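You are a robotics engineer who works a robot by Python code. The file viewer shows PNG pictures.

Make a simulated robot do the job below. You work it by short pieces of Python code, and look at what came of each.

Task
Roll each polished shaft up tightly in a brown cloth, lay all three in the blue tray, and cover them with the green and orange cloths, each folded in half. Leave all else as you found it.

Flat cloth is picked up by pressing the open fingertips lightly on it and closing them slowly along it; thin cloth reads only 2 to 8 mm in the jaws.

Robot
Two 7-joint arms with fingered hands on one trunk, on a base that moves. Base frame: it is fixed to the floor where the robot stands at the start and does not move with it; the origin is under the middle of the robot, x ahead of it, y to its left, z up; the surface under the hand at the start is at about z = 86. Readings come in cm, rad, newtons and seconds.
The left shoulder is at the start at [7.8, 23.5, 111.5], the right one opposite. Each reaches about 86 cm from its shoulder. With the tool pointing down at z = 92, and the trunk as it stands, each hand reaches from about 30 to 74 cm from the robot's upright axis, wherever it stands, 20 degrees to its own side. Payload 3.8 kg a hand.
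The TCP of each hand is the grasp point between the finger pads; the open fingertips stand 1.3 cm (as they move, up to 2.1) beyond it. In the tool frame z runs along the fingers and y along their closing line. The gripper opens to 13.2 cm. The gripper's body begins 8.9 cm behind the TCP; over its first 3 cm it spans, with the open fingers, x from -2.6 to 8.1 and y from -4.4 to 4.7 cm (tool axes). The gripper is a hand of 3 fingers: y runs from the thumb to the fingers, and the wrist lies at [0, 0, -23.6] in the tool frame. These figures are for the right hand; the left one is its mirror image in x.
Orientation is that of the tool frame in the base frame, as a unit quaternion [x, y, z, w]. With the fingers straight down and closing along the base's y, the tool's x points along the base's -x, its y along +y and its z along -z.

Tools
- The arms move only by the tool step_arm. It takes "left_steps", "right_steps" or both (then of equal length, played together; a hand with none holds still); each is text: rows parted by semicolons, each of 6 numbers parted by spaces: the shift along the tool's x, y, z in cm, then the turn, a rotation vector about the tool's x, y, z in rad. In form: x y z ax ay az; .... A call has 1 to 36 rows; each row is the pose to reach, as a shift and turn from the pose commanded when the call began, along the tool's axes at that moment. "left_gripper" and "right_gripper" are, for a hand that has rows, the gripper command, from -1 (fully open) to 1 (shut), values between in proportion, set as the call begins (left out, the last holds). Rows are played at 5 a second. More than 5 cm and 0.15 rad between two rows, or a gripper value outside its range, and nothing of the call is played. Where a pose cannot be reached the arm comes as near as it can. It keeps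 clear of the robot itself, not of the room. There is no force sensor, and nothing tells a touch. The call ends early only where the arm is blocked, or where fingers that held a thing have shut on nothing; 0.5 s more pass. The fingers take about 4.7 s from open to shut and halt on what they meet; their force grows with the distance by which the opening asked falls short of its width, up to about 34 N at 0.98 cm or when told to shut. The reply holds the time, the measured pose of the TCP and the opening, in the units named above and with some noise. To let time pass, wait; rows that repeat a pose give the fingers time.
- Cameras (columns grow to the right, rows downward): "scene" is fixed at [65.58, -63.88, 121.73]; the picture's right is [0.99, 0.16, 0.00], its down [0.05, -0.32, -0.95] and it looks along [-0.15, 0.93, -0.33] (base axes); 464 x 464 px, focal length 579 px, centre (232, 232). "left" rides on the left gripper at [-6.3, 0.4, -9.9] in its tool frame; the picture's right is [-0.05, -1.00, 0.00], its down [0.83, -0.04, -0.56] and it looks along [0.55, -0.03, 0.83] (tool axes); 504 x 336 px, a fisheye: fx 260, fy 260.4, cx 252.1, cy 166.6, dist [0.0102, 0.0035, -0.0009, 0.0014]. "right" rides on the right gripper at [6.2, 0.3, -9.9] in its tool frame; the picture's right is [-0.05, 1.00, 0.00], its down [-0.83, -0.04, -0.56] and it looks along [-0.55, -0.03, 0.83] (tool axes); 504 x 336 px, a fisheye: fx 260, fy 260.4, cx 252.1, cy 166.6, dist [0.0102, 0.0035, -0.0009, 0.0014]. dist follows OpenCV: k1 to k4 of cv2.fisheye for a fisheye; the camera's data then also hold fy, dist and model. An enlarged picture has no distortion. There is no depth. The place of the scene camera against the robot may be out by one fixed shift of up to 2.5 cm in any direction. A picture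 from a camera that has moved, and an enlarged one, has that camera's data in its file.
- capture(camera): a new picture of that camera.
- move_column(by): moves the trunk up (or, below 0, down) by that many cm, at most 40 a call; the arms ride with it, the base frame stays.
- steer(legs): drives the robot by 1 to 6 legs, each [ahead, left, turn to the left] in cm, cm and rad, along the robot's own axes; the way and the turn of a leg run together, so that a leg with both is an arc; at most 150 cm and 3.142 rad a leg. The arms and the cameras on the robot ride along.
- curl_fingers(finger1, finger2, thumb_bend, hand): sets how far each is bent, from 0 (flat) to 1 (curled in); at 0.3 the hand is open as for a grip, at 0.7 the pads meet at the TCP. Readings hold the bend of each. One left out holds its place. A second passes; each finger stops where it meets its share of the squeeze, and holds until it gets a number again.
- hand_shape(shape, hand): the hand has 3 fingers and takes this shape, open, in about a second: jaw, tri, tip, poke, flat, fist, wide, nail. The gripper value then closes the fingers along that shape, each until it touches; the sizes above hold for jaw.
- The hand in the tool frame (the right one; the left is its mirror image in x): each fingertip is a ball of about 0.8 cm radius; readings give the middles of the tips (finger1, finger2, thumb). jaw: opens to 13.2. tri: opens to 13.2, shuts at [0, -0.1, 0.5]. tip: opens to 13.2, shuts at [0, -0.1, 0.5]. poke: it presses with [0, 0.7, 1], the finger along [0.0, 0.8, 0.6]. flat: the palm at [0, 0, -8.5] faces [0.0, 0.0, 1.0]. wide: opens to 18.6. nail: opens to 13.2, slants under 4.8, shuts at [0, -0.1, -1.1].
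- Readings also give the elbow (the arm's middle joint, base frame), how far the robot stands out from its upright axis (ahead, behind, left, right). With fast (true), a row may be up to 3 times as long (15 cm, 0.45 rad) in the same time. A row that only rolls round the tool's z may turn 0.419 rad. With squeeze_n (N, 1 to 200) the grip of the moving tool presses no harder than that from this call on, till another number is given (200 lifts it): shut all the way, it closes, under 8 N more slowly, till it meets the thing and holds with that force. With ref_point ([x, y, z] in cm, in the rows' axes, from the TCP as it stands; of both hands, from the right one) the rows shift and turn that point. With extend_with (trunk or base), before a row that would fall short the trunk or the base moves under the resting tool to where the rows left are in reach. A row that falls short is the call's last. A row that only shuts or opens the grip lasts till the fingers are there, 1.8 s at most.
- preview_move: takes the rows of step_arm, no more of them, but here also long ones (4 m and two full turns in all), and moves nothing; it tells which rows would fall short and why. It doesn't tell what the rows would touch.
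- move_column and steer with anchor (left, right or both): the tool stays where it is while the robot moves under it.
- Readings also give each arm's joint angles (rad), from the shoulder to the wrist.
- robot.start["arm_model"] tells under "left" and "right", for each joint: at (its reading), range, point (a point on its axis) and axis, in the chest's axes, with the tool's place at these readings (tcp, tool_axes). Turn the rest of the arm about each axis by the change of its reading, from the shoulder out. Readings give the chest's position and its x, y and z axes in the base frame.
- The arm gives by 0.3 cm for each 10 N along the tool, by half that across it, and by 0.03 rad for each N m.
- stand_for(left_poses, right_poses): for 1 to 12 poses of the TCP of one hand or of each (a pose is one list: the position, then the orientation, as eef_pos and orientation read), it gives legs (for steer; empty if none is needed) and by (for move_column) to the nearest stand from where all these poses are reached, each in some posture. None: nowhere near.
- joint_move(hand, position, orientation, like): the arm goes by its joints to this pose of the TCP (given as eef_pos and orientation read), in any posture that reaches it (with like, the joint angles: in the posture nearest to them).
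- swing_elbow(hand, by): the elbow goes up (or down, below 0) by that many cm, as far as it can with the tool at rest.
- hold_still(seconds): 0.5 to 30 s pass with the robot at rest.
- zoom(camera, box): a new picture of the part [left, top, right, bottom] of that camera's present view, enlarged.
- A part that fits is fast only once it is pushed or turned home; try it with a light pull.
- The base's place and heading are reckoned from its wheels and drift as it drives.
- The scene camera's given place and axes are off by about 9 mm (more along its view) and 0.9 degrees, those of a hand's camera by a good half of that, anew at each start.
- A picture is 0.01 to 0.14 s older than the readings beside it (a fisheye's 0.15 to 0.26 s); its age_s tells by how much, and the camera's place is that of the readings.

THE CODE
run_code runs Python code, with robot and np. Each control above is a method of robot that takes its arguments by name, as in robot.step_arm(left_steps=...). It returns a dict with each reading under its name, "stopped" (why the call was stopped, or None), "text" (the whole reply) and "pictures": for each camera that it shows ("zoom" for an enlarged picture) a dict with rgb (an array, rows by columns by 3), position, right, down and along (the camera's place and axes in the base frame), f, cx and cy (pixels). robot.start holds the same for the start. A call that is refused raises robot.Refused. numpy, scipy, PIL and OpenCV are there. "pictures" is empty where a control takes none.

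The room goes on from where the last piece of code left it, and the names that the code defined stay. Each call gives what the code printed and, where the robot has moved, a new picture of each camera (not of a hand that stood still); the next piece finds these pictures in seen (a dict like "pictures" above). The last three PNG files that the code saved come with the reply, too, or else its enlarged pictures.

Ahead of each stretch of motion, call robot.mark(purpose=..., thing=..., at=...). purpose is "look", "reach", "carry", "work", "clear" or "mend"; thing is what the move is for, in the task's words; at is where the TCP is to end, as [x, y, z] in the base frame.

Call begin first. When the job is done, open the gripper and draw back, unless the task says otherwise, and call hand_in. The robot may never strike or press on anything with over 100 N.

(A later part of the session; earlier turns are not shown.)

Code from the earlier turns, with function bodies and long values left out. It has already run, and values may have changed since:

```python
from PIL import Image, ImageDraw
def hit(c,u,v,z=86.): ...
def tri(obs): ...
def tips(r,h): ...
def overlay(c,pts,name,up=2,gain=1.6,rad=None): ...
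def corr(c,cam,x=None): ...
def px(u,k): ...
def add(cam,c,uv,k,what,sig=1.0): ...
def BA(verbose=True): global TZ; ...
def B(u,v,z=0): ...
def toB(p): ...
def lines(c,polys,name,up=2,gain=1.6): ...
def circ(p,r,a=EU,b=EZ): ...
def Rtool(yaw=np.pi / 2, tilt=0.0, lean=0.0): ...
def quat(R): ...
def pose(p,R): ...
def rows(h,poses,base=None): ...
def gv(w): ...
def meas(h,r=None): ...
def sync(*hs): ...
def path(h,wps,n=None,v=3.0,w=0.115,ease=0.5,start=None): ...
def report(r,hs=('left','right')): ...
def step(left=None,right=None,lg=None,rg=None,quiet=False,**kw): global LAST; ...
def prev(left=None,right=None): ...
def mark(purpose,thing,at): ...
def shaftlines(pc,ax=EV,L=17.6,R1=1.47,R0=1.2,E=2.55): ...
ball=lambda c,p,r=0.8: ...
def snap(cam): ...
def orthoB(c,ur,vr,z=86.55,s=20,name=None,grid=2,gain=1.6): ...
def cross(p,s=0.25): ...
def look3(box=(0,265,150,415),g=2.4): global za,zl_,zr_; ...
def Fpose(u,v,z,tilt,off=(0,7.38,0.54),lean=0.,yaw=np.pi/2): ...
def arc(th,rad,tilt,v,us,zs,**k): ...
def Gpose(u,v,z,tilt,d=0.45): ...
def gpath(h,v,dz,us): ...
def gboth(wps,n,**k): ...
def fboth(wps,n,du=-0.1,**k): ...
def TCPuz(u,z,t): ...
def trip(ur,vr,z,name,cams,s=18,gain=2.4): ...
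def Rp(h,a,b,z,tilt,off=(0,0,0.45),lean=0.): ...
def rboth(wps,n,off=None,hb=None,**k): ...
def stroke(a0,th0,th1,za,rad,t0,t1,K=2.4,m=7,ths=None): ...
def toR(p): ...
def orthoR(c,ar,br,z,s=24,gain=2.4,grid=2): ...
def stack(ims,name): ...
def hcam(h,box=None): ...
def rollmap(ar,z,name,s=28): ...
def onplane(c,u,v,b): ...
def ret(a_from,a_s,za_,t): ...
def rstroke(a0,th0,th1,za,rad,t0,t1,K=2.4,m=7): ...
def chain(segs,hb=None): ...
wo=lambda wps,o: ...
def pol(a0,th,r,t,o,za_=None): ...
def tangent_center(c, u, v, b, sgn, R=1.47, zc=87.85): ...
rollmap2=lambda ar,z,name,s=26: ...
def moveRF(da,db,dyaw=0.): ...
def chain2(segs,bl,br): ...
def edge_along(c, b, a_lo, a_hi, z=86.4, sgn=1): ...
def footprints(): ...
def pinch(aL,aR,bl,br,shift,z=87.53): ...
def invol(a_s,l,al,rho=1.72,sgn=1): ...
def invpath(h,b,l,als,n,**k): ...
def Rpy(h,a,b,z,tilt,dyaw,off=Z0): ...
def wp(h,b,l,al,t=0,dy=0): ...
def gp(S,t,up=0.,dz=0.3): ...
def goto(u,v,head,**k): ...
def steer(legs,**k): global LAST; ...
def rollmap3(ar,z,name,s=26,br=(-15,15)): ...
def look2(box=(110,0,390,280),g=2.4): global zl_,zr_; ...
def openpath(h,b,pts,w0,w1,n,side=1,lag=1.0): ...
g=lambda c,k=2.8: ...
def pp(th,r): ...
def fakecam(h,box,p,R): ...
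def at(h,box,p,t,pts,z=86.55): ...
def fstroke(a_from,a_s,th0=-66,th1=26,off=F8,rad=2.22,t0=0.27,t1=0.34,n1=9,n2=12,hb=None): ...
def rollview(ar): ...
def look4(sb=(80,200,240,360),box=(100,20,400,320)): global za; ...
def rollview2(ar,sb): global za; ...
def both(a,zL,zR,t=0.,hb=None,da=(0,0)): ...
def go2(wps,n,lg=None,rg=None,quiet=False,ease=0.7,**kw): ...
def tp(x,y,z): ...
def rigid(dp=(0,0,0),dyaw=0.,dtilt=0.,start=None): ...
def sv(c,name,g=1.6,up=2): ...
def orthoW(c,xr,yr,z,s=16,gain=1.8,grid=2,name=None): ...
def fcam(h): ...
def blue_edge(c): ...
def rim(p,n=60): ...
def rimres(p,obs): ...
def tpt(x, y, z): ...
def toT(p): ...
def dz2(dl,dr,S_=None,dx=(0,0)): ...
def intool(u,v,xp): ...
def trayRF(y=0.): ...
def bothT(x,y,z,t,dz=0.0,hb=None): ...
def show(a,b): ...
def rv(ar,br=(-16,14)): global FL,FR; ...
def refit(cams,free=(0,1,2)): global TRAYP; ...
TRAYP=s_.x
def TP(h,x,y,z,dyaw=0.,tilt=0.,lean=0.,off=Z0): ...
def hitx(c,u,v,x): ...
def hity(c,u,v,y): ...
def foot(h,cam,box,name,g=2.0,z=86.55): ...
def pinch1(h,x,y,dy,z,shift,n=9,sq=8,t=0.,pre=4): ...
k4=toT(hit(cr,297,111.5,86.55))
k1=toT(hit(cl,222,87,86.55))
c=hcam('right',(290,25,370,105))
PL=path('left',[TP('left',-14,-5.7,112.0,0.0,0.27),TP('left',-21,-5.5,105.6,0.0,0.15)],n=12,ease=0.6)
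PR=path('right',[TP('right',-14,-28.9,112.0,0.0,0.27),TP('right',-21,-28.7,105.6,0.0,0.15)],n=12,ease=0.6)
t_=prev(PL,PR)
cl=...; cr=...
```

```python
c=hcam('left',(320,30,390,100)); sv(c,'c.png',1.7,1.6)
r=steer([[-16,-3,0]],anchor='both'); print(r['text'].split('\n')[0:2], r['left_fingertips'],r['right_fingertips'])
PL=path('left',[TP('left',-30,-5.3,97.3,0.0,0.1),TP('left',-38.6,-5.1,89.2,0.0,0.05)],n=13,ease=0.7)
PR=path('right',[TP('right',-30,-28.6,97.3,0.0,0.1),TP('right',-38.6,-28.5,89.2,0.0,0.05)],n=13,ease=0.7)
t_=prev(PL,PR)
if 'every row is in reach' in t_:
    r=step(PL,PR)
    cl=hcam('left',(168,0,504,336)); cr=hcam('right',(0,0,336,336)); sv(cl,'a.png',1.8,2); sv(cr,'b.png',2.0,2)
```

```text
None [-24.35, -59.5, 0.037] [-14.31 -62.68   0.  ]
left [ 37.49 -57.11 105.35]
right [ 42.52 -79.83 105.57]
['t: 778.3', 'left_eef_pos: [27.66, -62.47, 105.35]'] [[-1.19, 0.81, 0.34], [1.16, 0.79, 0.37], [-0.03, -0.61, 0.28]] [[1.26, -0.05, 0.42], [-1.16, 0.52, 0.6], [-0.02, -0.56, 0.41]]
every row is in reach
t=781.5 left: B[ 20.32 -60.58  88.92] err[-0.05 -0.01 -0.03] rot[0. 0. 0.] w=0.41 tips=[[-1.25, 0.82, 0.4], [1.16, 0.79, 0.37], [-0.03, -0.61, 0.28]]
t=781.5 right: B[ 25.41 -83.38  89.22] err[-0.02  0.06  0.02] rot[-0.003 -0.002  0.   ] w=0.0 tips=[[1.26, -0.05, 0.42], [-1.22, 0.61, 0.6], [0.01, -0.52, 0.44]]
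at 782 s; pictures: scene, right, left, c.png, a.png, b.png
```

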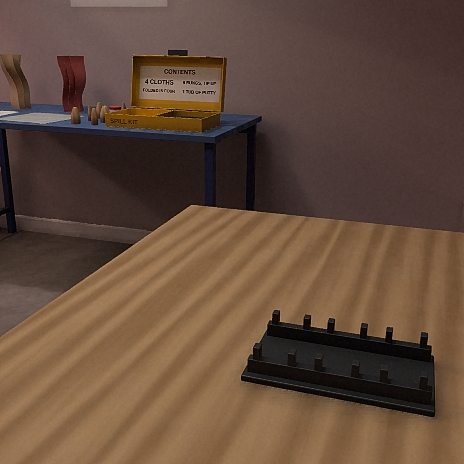

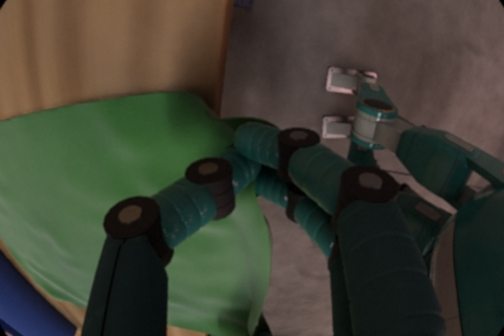

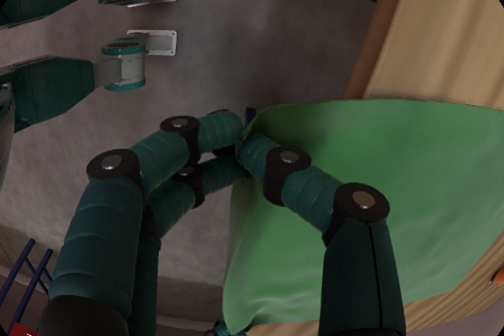

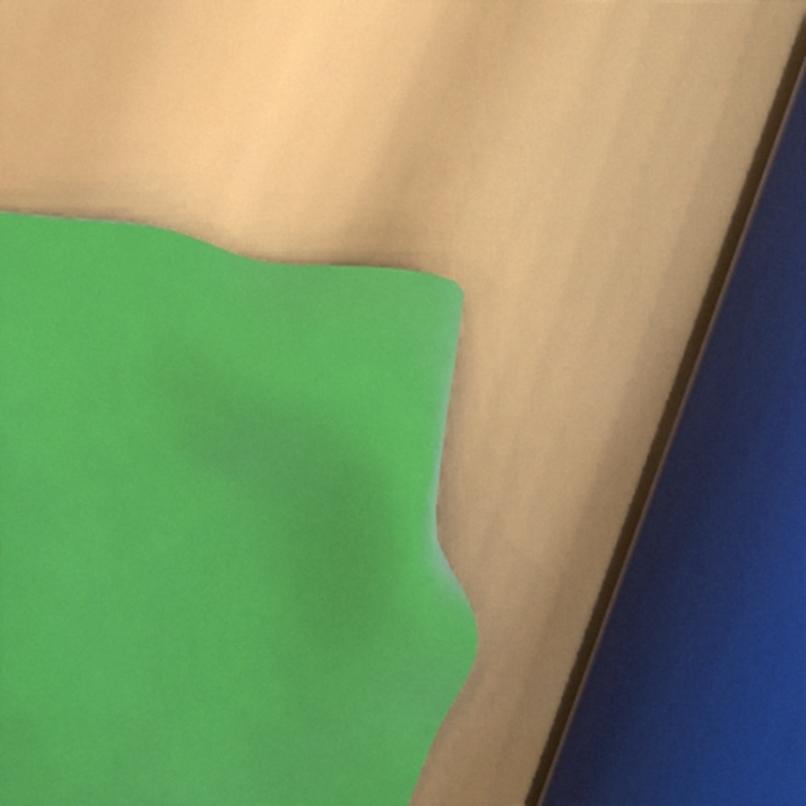

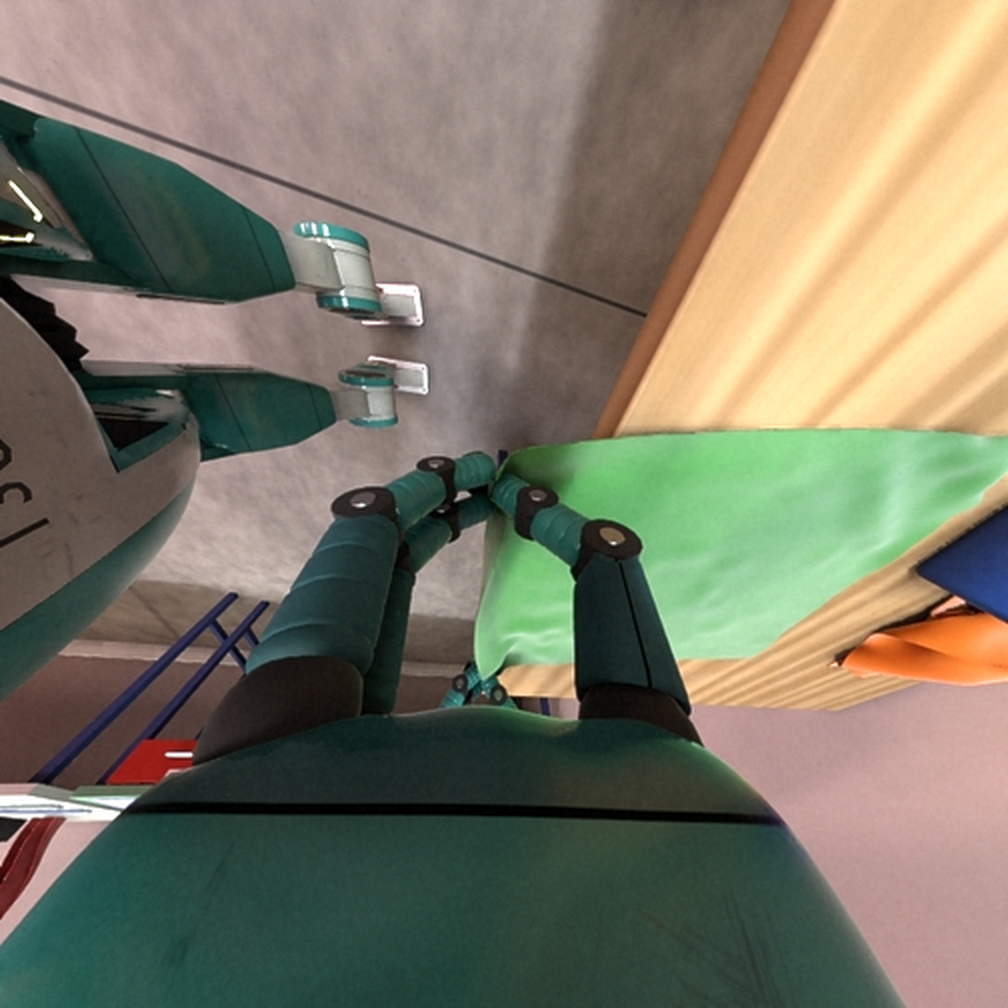

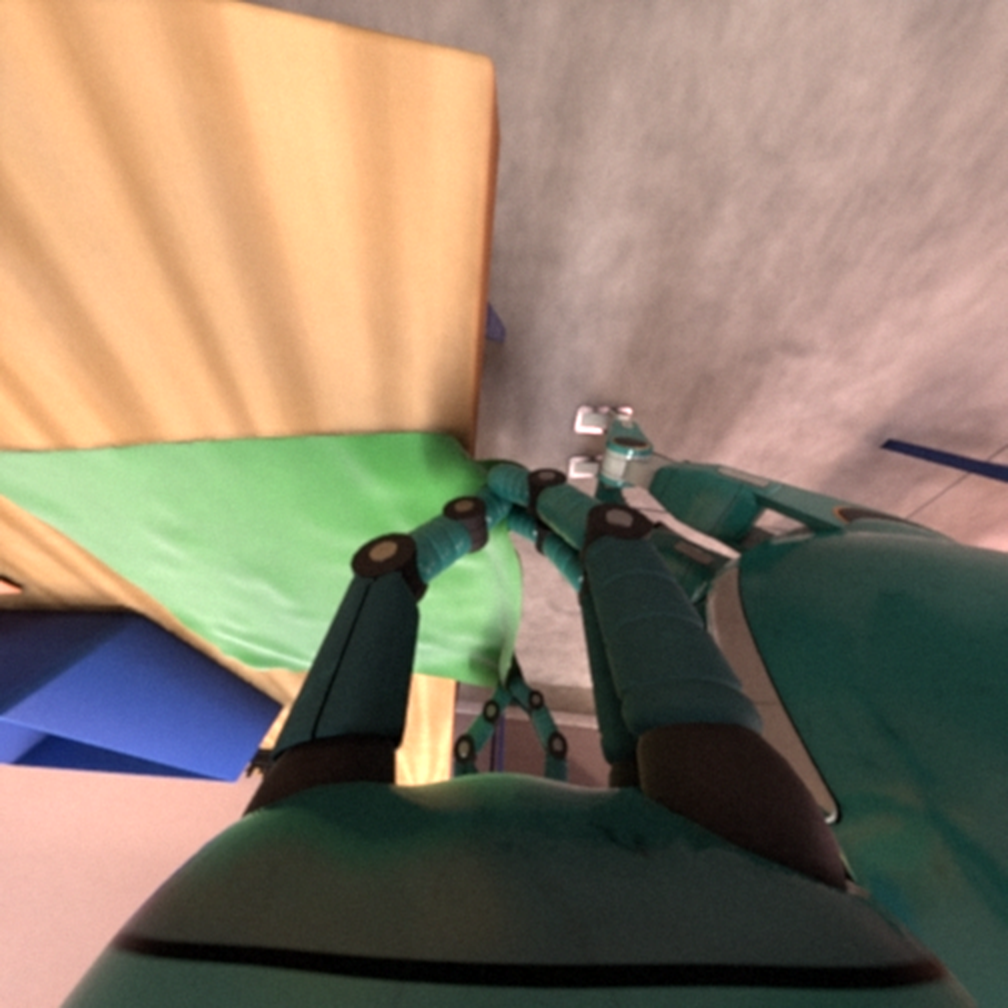

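```python
mark('clear','green cloth',TP('right',-37,-27,99)[0])
r=step([TP('left',-39.3,-5.1,88.6,0.0,0.05)]*1+[TP('left',-39.8,-5.1,88.5,0.0,0.05)]*4,[TP('right',-39.3,-28.5,88.8,0.0,0.05)]+[TP('right',-39.8,-28.5,88.8,0.0,0.05)]*4,lg=gv(4.6),rg=gv(4.6),quiet=True)
PL=path('left',[TP('left',-40,-5.6,93,0.0,0.08),TP('left',-36,-6.5,100,0.0,0.2)],n=8,ease=0.7)
PR=path('right',[TP('right',-40,-28,93,0.0,0.08),TP('right',-36,-27,100,0.0,0.2)],n=8,ease=0.7)
r=step(PL,PR)
FL,FR=fcam('left'),fcam('right'); sv(FL,'a.png',1.7); sv(FR,'b.png',1.9)
a_=orthoR(FL,(-44,2),(-36,4),86.55,s=16,gain=1.6); b_=orthoR(FR,(-44,2),(-36,4),86.55,s=16,gain=1.9)
W_=Image.new('RGB',(a_.width*2,a_.height)); W_.paste(a_,(0,0)); W_.paste(b_,(a_.width,0)); W_.save('c.png')
```

```text
t=785.6 left: B[ 23.14 -61.34  99.78] err[-0.07  0.04  0.03] rot[-0.002  0.002  0.   ] w=4.56 tips=[[-1.26, 3.08, 0.42], [1.27, 3.06, 0.47], [-0.06, -3.23, 0.36]]
t=785.6 right: B[ 27.62 -81.45 100.12] err[-0.02 -0.03  0.12] rot[0.001 0.002 0.001] w=4.56 tips=[[1.24, 3.06, 0.46], [-1.27, 3.12, 0.58], [0.0, -3.21, 0.35]]
at 786 s; pictures: scene, right, left, a.png, b.png, c.png
```

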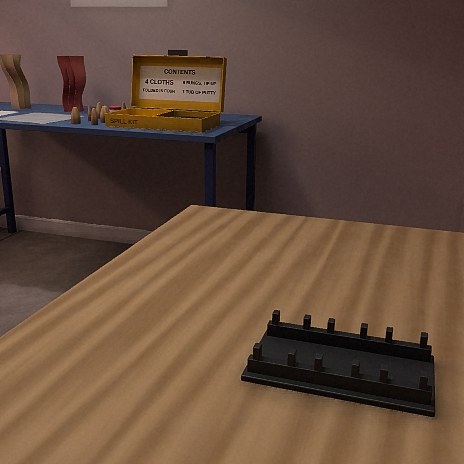

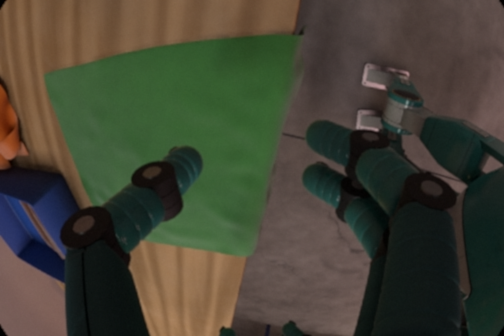

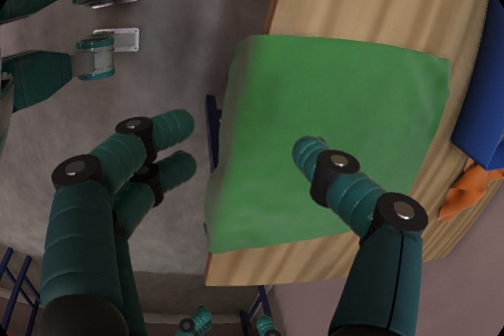

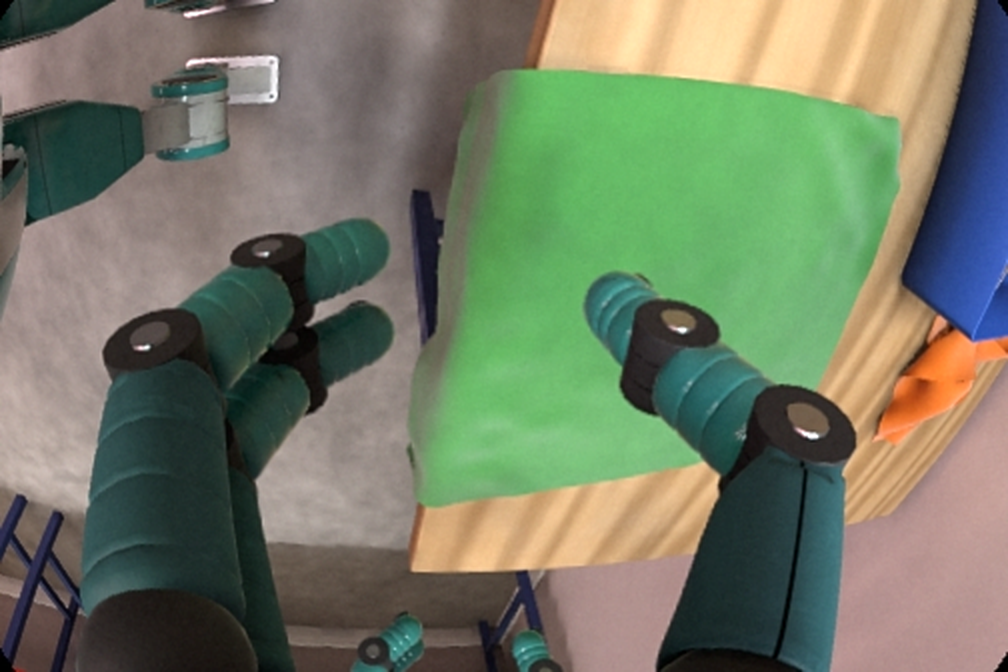

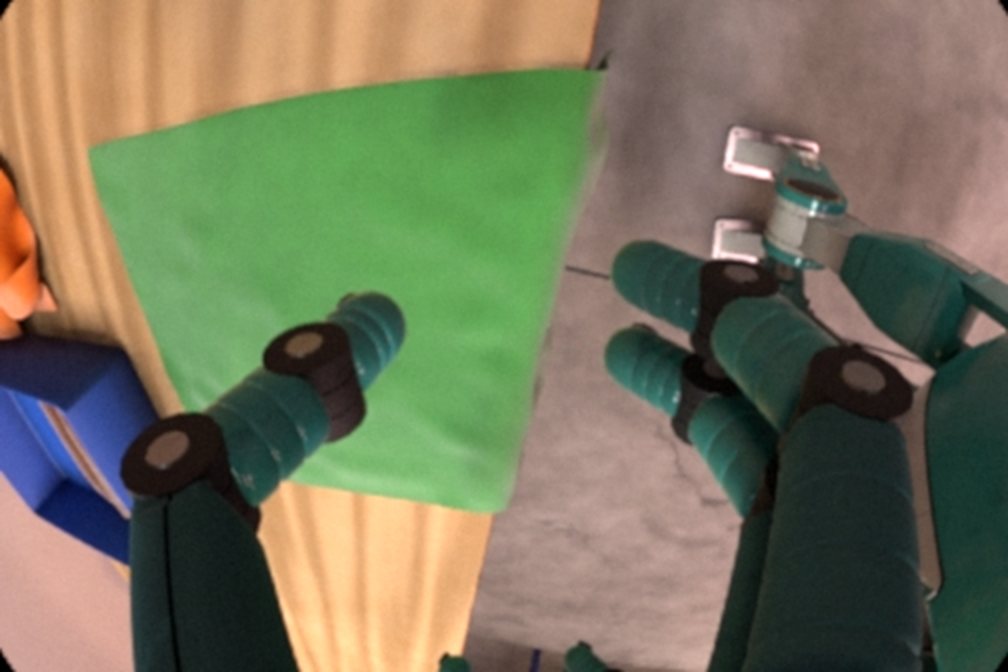

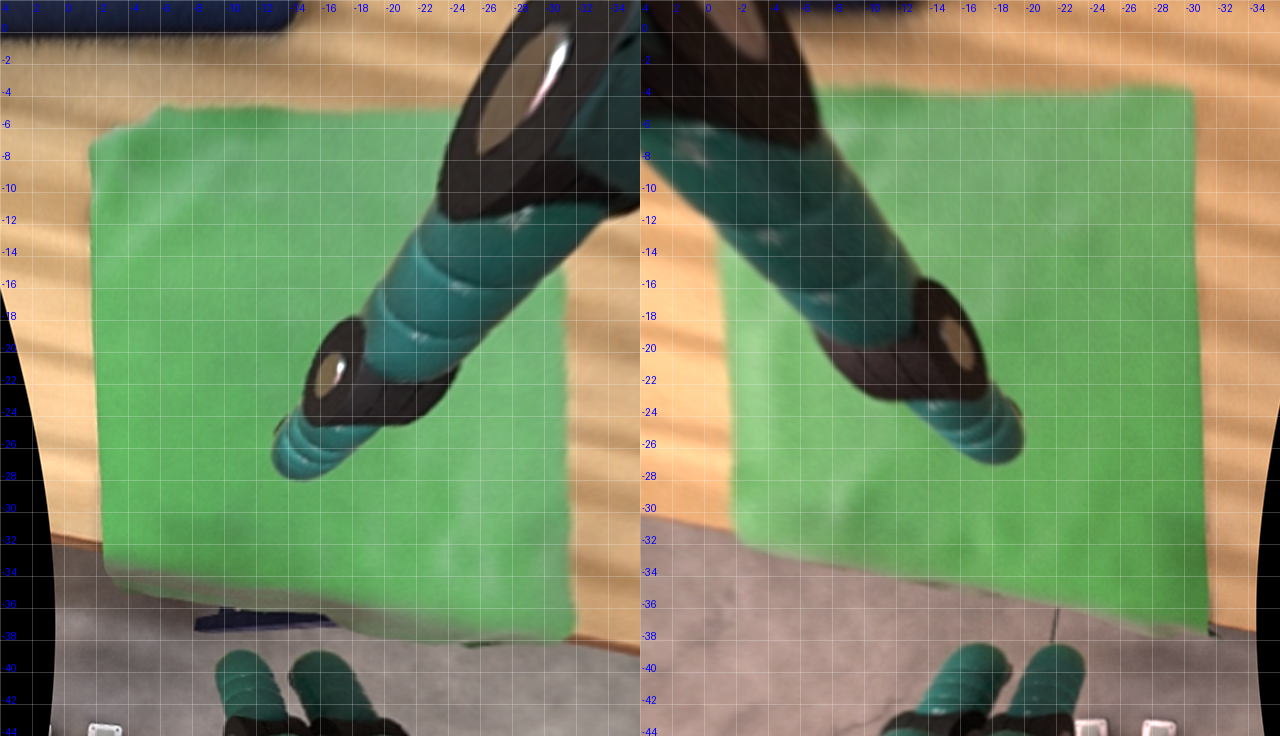

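```python
c1=hcam('left',(180,195,250,265)); sv(c1,'a.png',2.2,1.6)
c2=hcam('right',(270,5,340,75)); sv(c2,'b.png',2.4,1.6)
c3=hcam('left',(205,15,285,95)); sv(c3,'c.png',2.2,1.6)
print(toT(c1['position']),toT(c2['position']))
```

```text
[-38.14570182  -0.12484545 109.91437047] [-38.344479   -33.26991753 109.2128829 ]
at 786 s; pictures: a.png, b.png, c.png
```

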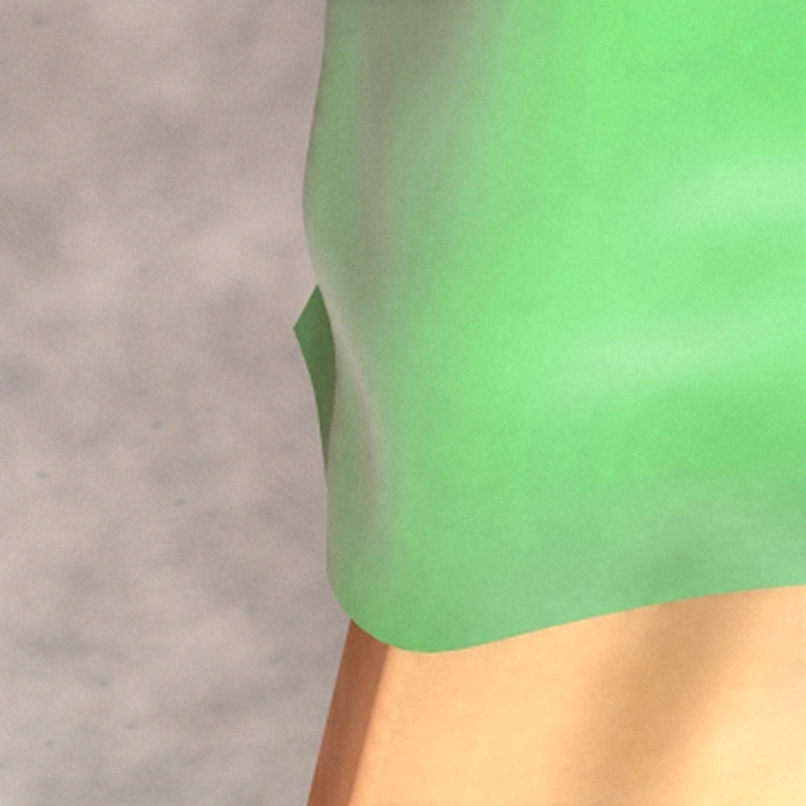

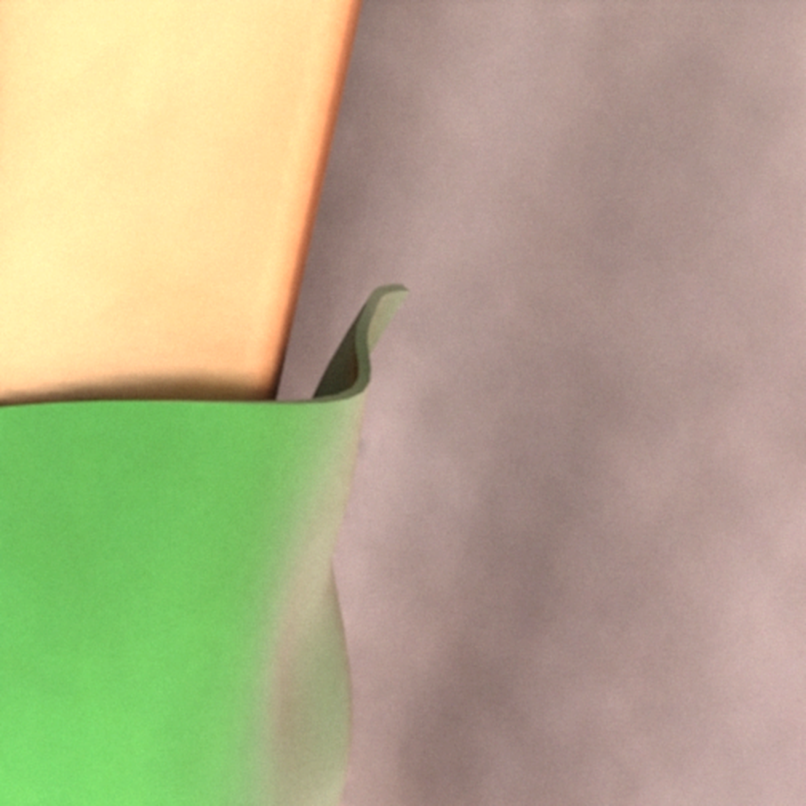

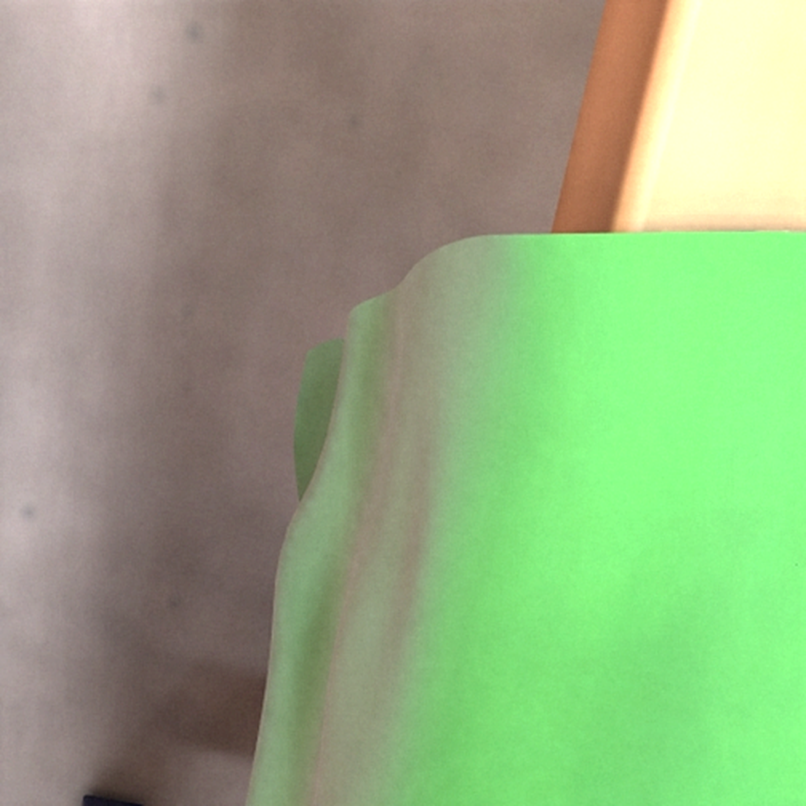

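```python
p,e=tri([(c1,294/1.6,328/1.6),(c2,408/1.6,291/1.6)]); print(toT(p).round(2),e)
print('bend',toT(hit(c2,345/1.6,398/1.6,86.6)).round(2),hity(c1,400/1.6,648/1.6,-31).round(2),hity(c1,330/1.6,585/1.6,-31).round(2))
print('far right corner',toT(hit(FR,44.5,75.5,86.55)).round(2))
print(TRAYP, refit([FL,FR]))
```

```text
[-38.3  -31.98  80.58] [np.float64(0.23656968568392558), np.float64(0.23656968568392572)]
bend [-37.63 -31.44  86.6 ] [-37.38 -31.    87.27] [-38.23 -31.    86.13]
far right corner [ -3.87 -30.29  86.55]
fit [ 67.734 -54.035   0.084  18.315  13.847  94.902] was [ 66.398 -55.223   0.049  18.315  13.847  94.902] 98 297
[ 66.39810733 -55.2231483    0.04931027  18.31537904  13.84681907  94.90161541] [ 67.73356154 -54.03546462   0.08411952  18.31537904  13.84681907  94.90161541]
at 786 s; pictures: none, as the robot has not moved
```

```python
xm=-24.2; yl,yr=-7.0,-26.0
mark('reach','green cloth, its middle line',TP('right',xm,yr,87.55)[0])
PL=path('left',[TP('left',xm-2.5,yl,94.5,0,0.06),TP('left',xm,yl,89.6)],n=10,ease=0.8)
PR=path('right',[TP('right',xm-2.5,yr,94.5,0,0.06),TP('right',xm,yr,89.8)],n=10,ease=0.8)
r=step(PL,PR,lg=gv(4.0),rg=gv(4.0))
FL,FR=fcam('left'),fcam('right')
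a_=orthoR(FL,(-44,2),(-36,4),86.55,s=16,gain=1.7); b_=orthoR(FR,(-44,2),(-36,4),86.55,s=16,gain=2.0)
W_=Image.new('RGB',(a_.width*2,a_.height)); W_.paste(a_,(0,0)); W_.paste(b_,(a_.width,0)); W_.save('c.png')
```

```text
t=788.1 left: B[ 34.75 -59.35  89.26] err[-0.1   0.02 -0.09] rot[ 0.001 -0.001 -0.001] w=3.96 tips=[[-1.2, 2.79, 0.5], [1.24, 2.8, 0.52], [0.0, -2.89, 0.38]]
t=788.1 right: B[ 38.92 -77.95  89.83] err[-0.05 -0.    0.03] rot[-0.001 -0.001  0.003] w=4.01 tips=[[1.16, 2.78, 0.46], [-1.18, 2.77, 0.43], [0.0, -2.91, 0.45]]
at 788 s; pictures: scene, right, left, c.png
```

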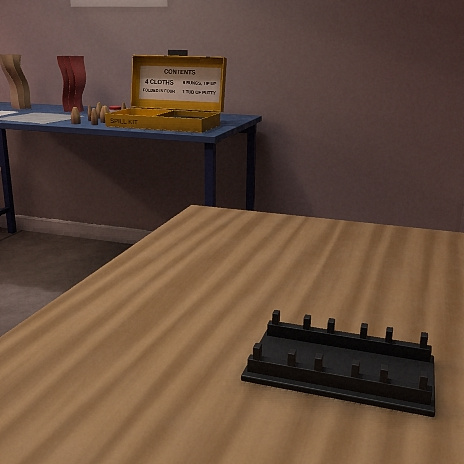

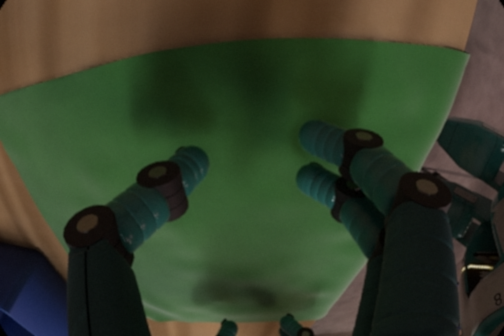

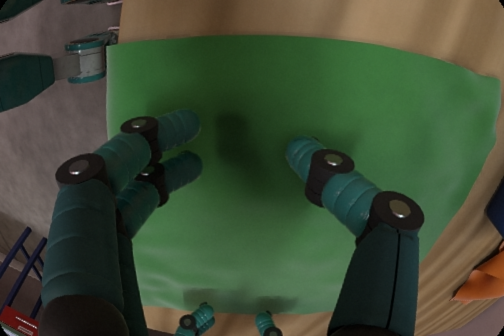

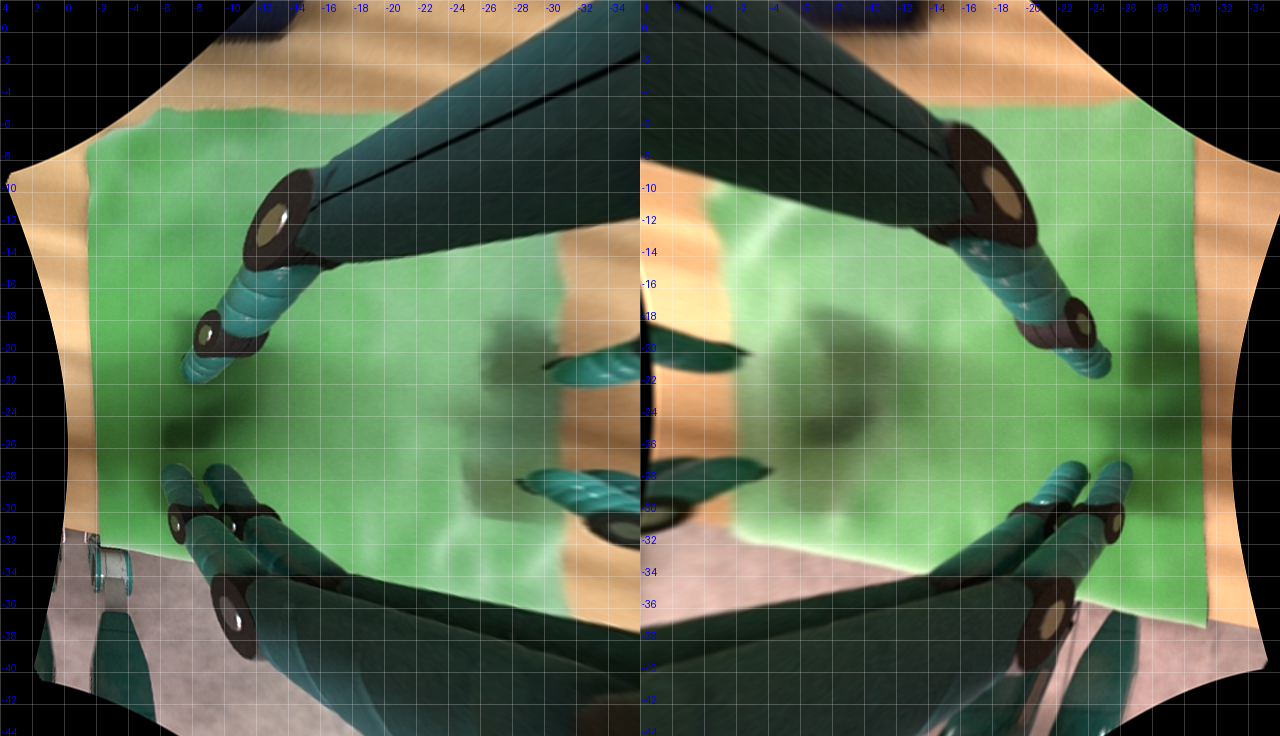

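```python
xm=-24.45
PLp,PRp=TP('left',xm,yl,87.35),TP('right',xm,yr,87.56)
r=step(path('left',[PLp],n=4,ease=1),path('right',[PRp],n=4,ease=1))
mark('work','green cloth, fold it in half',TP('right',-22,yr,110)[0])
r=step([PLp]*10,[PRp]*10,lg=1,rg=1,squeeze_n=8)
r=step(path('left',[TP('left',xm,yl,93)],n=6,ease=0.9),path('right',[TP('right',xm,yr,93.2)],n=6,ease=0.9))
look2((90,10,410,330),2.0)
```

```text
t=789.2 left: B[ 34.56 -59.4   87.36] err[-0.05  0.02  0.26] rot[ 0.    -0.003  0.002] w=3.97 tips=[[-1.2, 2.79, 0.5], [1.24, 2.8, 0.52], [0.0, -2.89, 0.38]]
t=789.2 right: B[ 38.67 -77.98  87.87] err[-0.06  0.02  0.31] rot[ 0.    -0.003  0.003] w=4.03 tips=[[1.13, 2.7, 0.56], [-1.23, 2.67, 0.48], [0.0, -2.91, 0.45]]
t=793.8 left: B[ 34.66 -59.44  87.43] err[ 0.06 -0.01  0.33] rot[-0.001 -0.007  0.002] w=0.0 tips=[[-1.13, 0.46, 0.54], [1.21, 0.63, 0.48], [-0.01, -0.75, 0.57]]
t=793.8 right: B[ 38.68 -77.94  87.91] err[-0.05  0.06  0.35] rot[ 0.    -0.006  0.003] w=0.0 tips=[[1.13, 0.75, 0.54], [-1.18, 0.73, 0.56], [-0.02, -0.82, 0.46]]
t=795.4 left: B[ 34.53 -59.4   92.79] err[-0.07  0.03  0.04] rot[ 0.002 -0.004  0.002] w=0.0 tips=[[-1.21, 0.64, 0.61], [1.21, 0.63, 0.48], [-0.02, -0.62, 0.52]]
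t=795.4 right: B[ 38.72 -77.93  93.27] err[-0.01  0.06  0.07] rot[ 0.    -0.003  0.003] w=0.0 tips=[[1.13, 0.75, 0.54], [-1.18, 0.73, 0.56], [-0.02, -0.82, 0.46]]
at 796 s; pictures: scene, right, left, b.png, c.png
```

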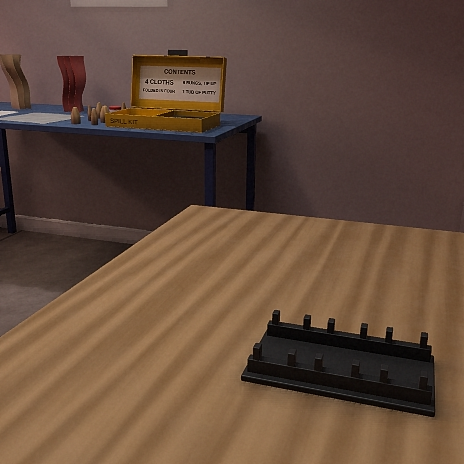

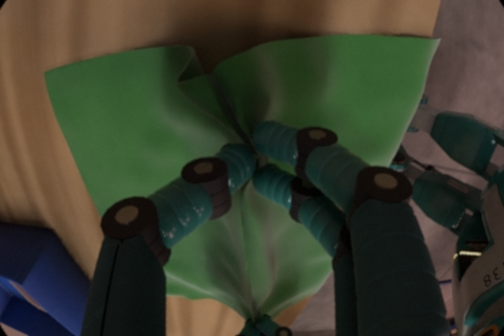

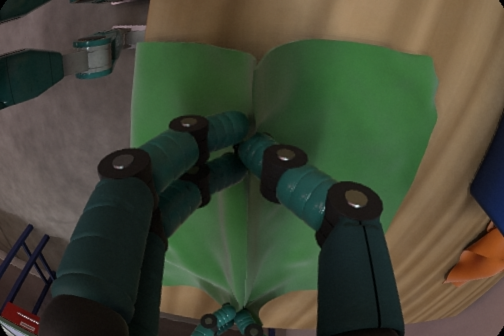

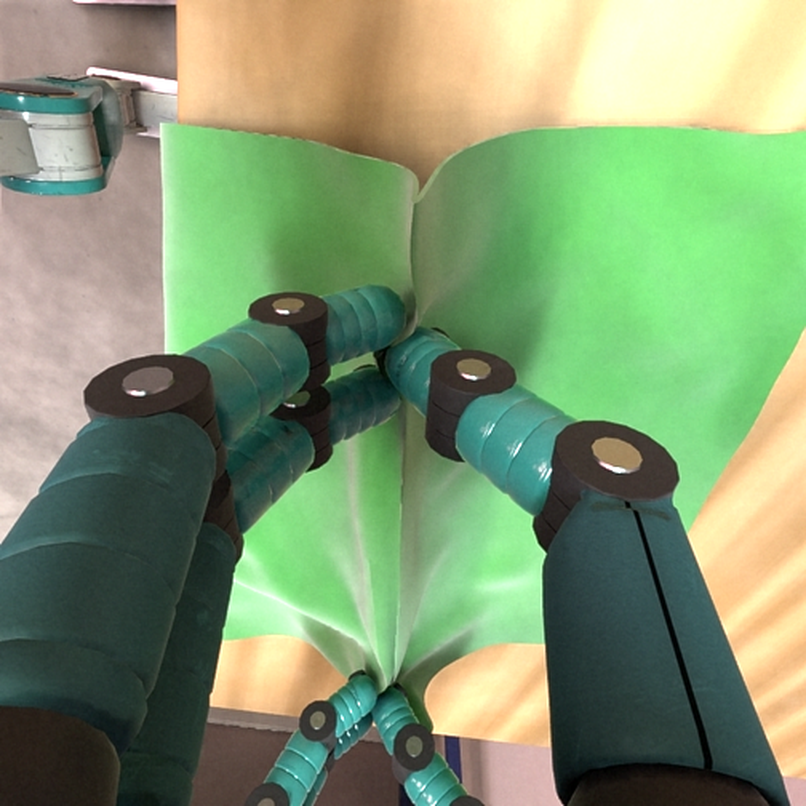

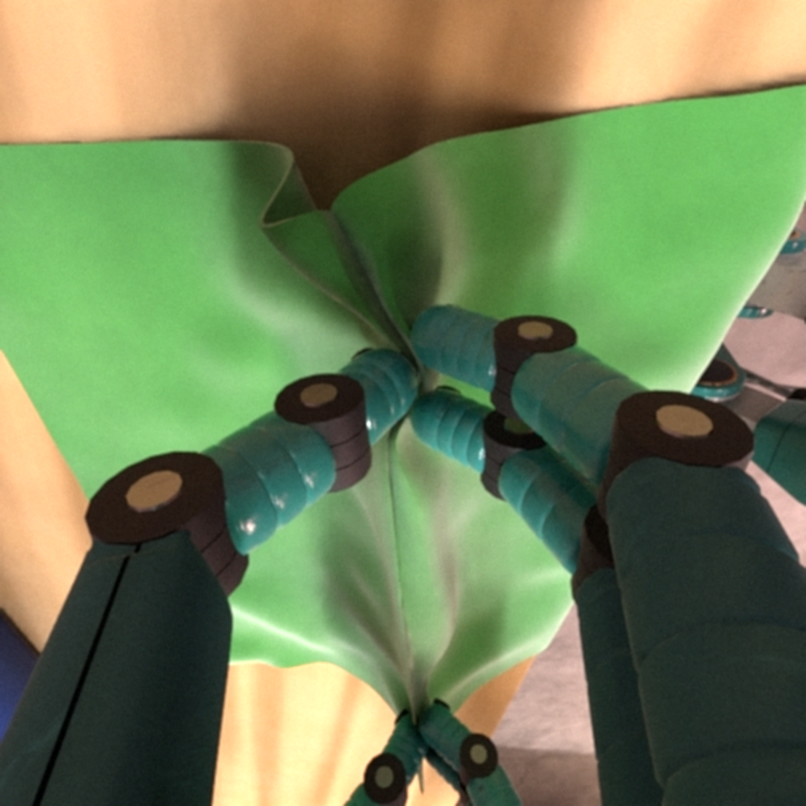

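```python
PL=path('left',[TP('left',xm+0.5,yl,104,0,0.03),TP('left',xm+2,yl+1.5,111,0,0.08),TP('left',-19,-3.0,117,0,0.15)],n=20,ease=0.7)
PR=path('right',[TP('right',xm+0.5,yr,104,0,0.03),TP('right',xm+2,yr+1.8,111,0,0.08),TP('right',-19,-21.2,117,0,0.15)],n=20,ease=0.7)
t_=prev(PL,PR)
if 'every row is in reach' in t_:
    r=step(PL,PR)
    look2((60,0,396,336),2.0)
```

```text
every row is in reach
t=800.1 left: B[ 39.03 -54.39 116.74] err[-0.05 -0.02 -0.01] rot[0.003 0.004 0.002] w=0.0 tips=[[-1.21, 0.64, 0.61], [1.21, 0.63, 0.48], [-0.02, -0.62, 0.52]]
t=800.1 right: B[ 43.   -72.13 117.  ] err[-0.04  0.03 -0.  ] rot[-0.004 -0.    -0.001] w=0.0 tips=[[1.13, 0.75, 0.54], [-1.18, 0.73, 0.56], [-0.02, -0.82, 0.46]]
at 801 s; pictures: scene, right, left, b.png, c.png
```

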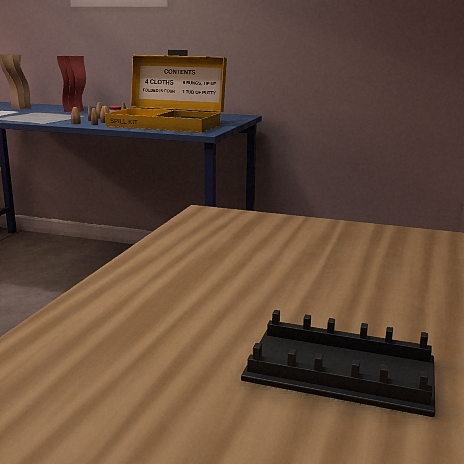

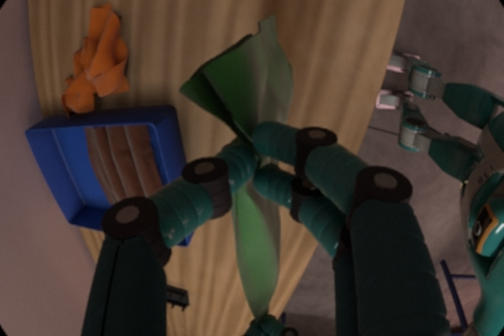

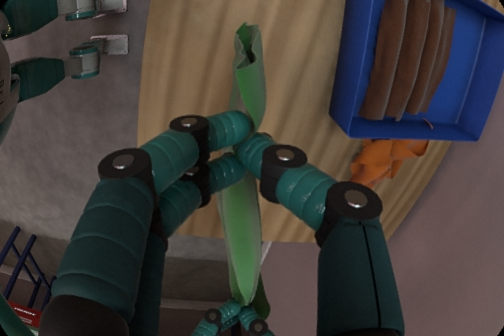

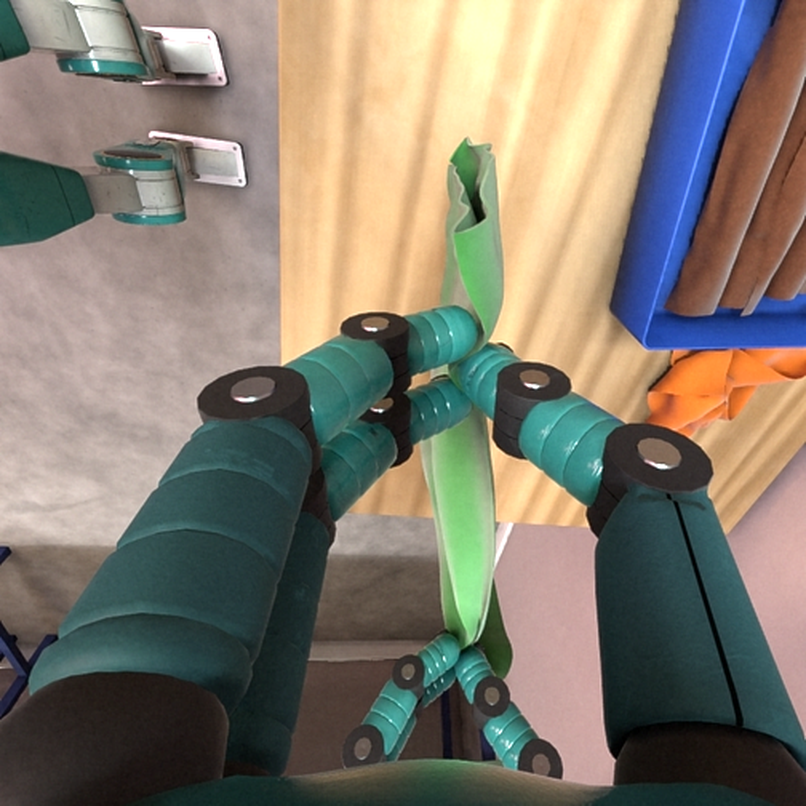

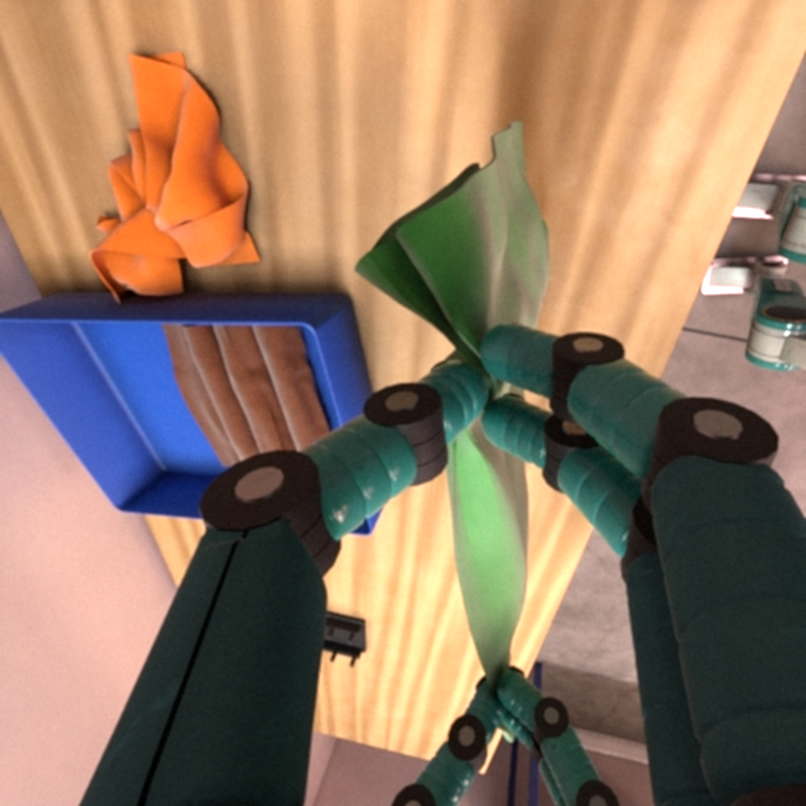

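```python
mark('carry','green cloth, folded in half, onto the rolled shafts',TP('right',21,-8.5,93.7)[0])
q=toB(np.array([-7.8,-56.2,0])); leg=goto(q[0],q[1],0.04); leg[0]*=1.02; print(leg)
r=steer([leg])
PL=path('left',[TP('left',2.5,7.0,116.6,0,0.15),TP('left',4.6,8.1,115.6,0,0.15)],n=12,ease=1)
PR=path('right',[TP('right',2.5,-9.8,116.6,0,0.15),TP('right',4.6,-8.1,115.6,0,0.15)],n=12,ease=1)
t_=prev(PL,PR)
if 'every row is in reach' in t_:
    r=step(PL,PR)
    FL,FR=fcam('left'),fcam('right'); p_=refit([FL,FR])
    cl=hcam('left',(130,0,370,240)); cr=hcam('right',(134,0,374,240)); lines(cl,[rim(p_)],'a.png',2,1.9); lines(cr,[rim(p_)],'b.png',2,2.1)
```

```text
[17.007855818565243, 2.650160485938597, 0.0030000000000000027]
None [-7.93, -56.39, 0.039] [  1.39 -56.93   0.  ]
left [ 54.76 -48.41 116.77]
right [ 58.77 -66.13 117.05]
every row is in reach
t=806.9 left: B[ 59.86 -38.49 115.28] err[ 0.07  0.03 -0.07] rot[-0.001 -0.     0.002] w=0.0 tips=[[-1.21, 0.64, 0.61], [1.21, 0.63, 0.48], [-0.02, -0.62, 0.52]]
t=806.9 right: B[ 63.36 -54.33 115.58] err[ 0.04  0.02 -0.02] rot[-0.001 -0.003  0.002] w=0.0 tips=[[1.13, 0.75, 0.54], [-1.18, 0.73, 0.56], [-0.02, -0.82, 0.46]]
fit [ 66.421 -54.97    0.052  18.315  13.847  94.902] was [ 66.398 -55.223   0.049  18.315  13.847  94.902] 637 953
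at 809 s; pictures: scene, right, left, a.png, b.png
```

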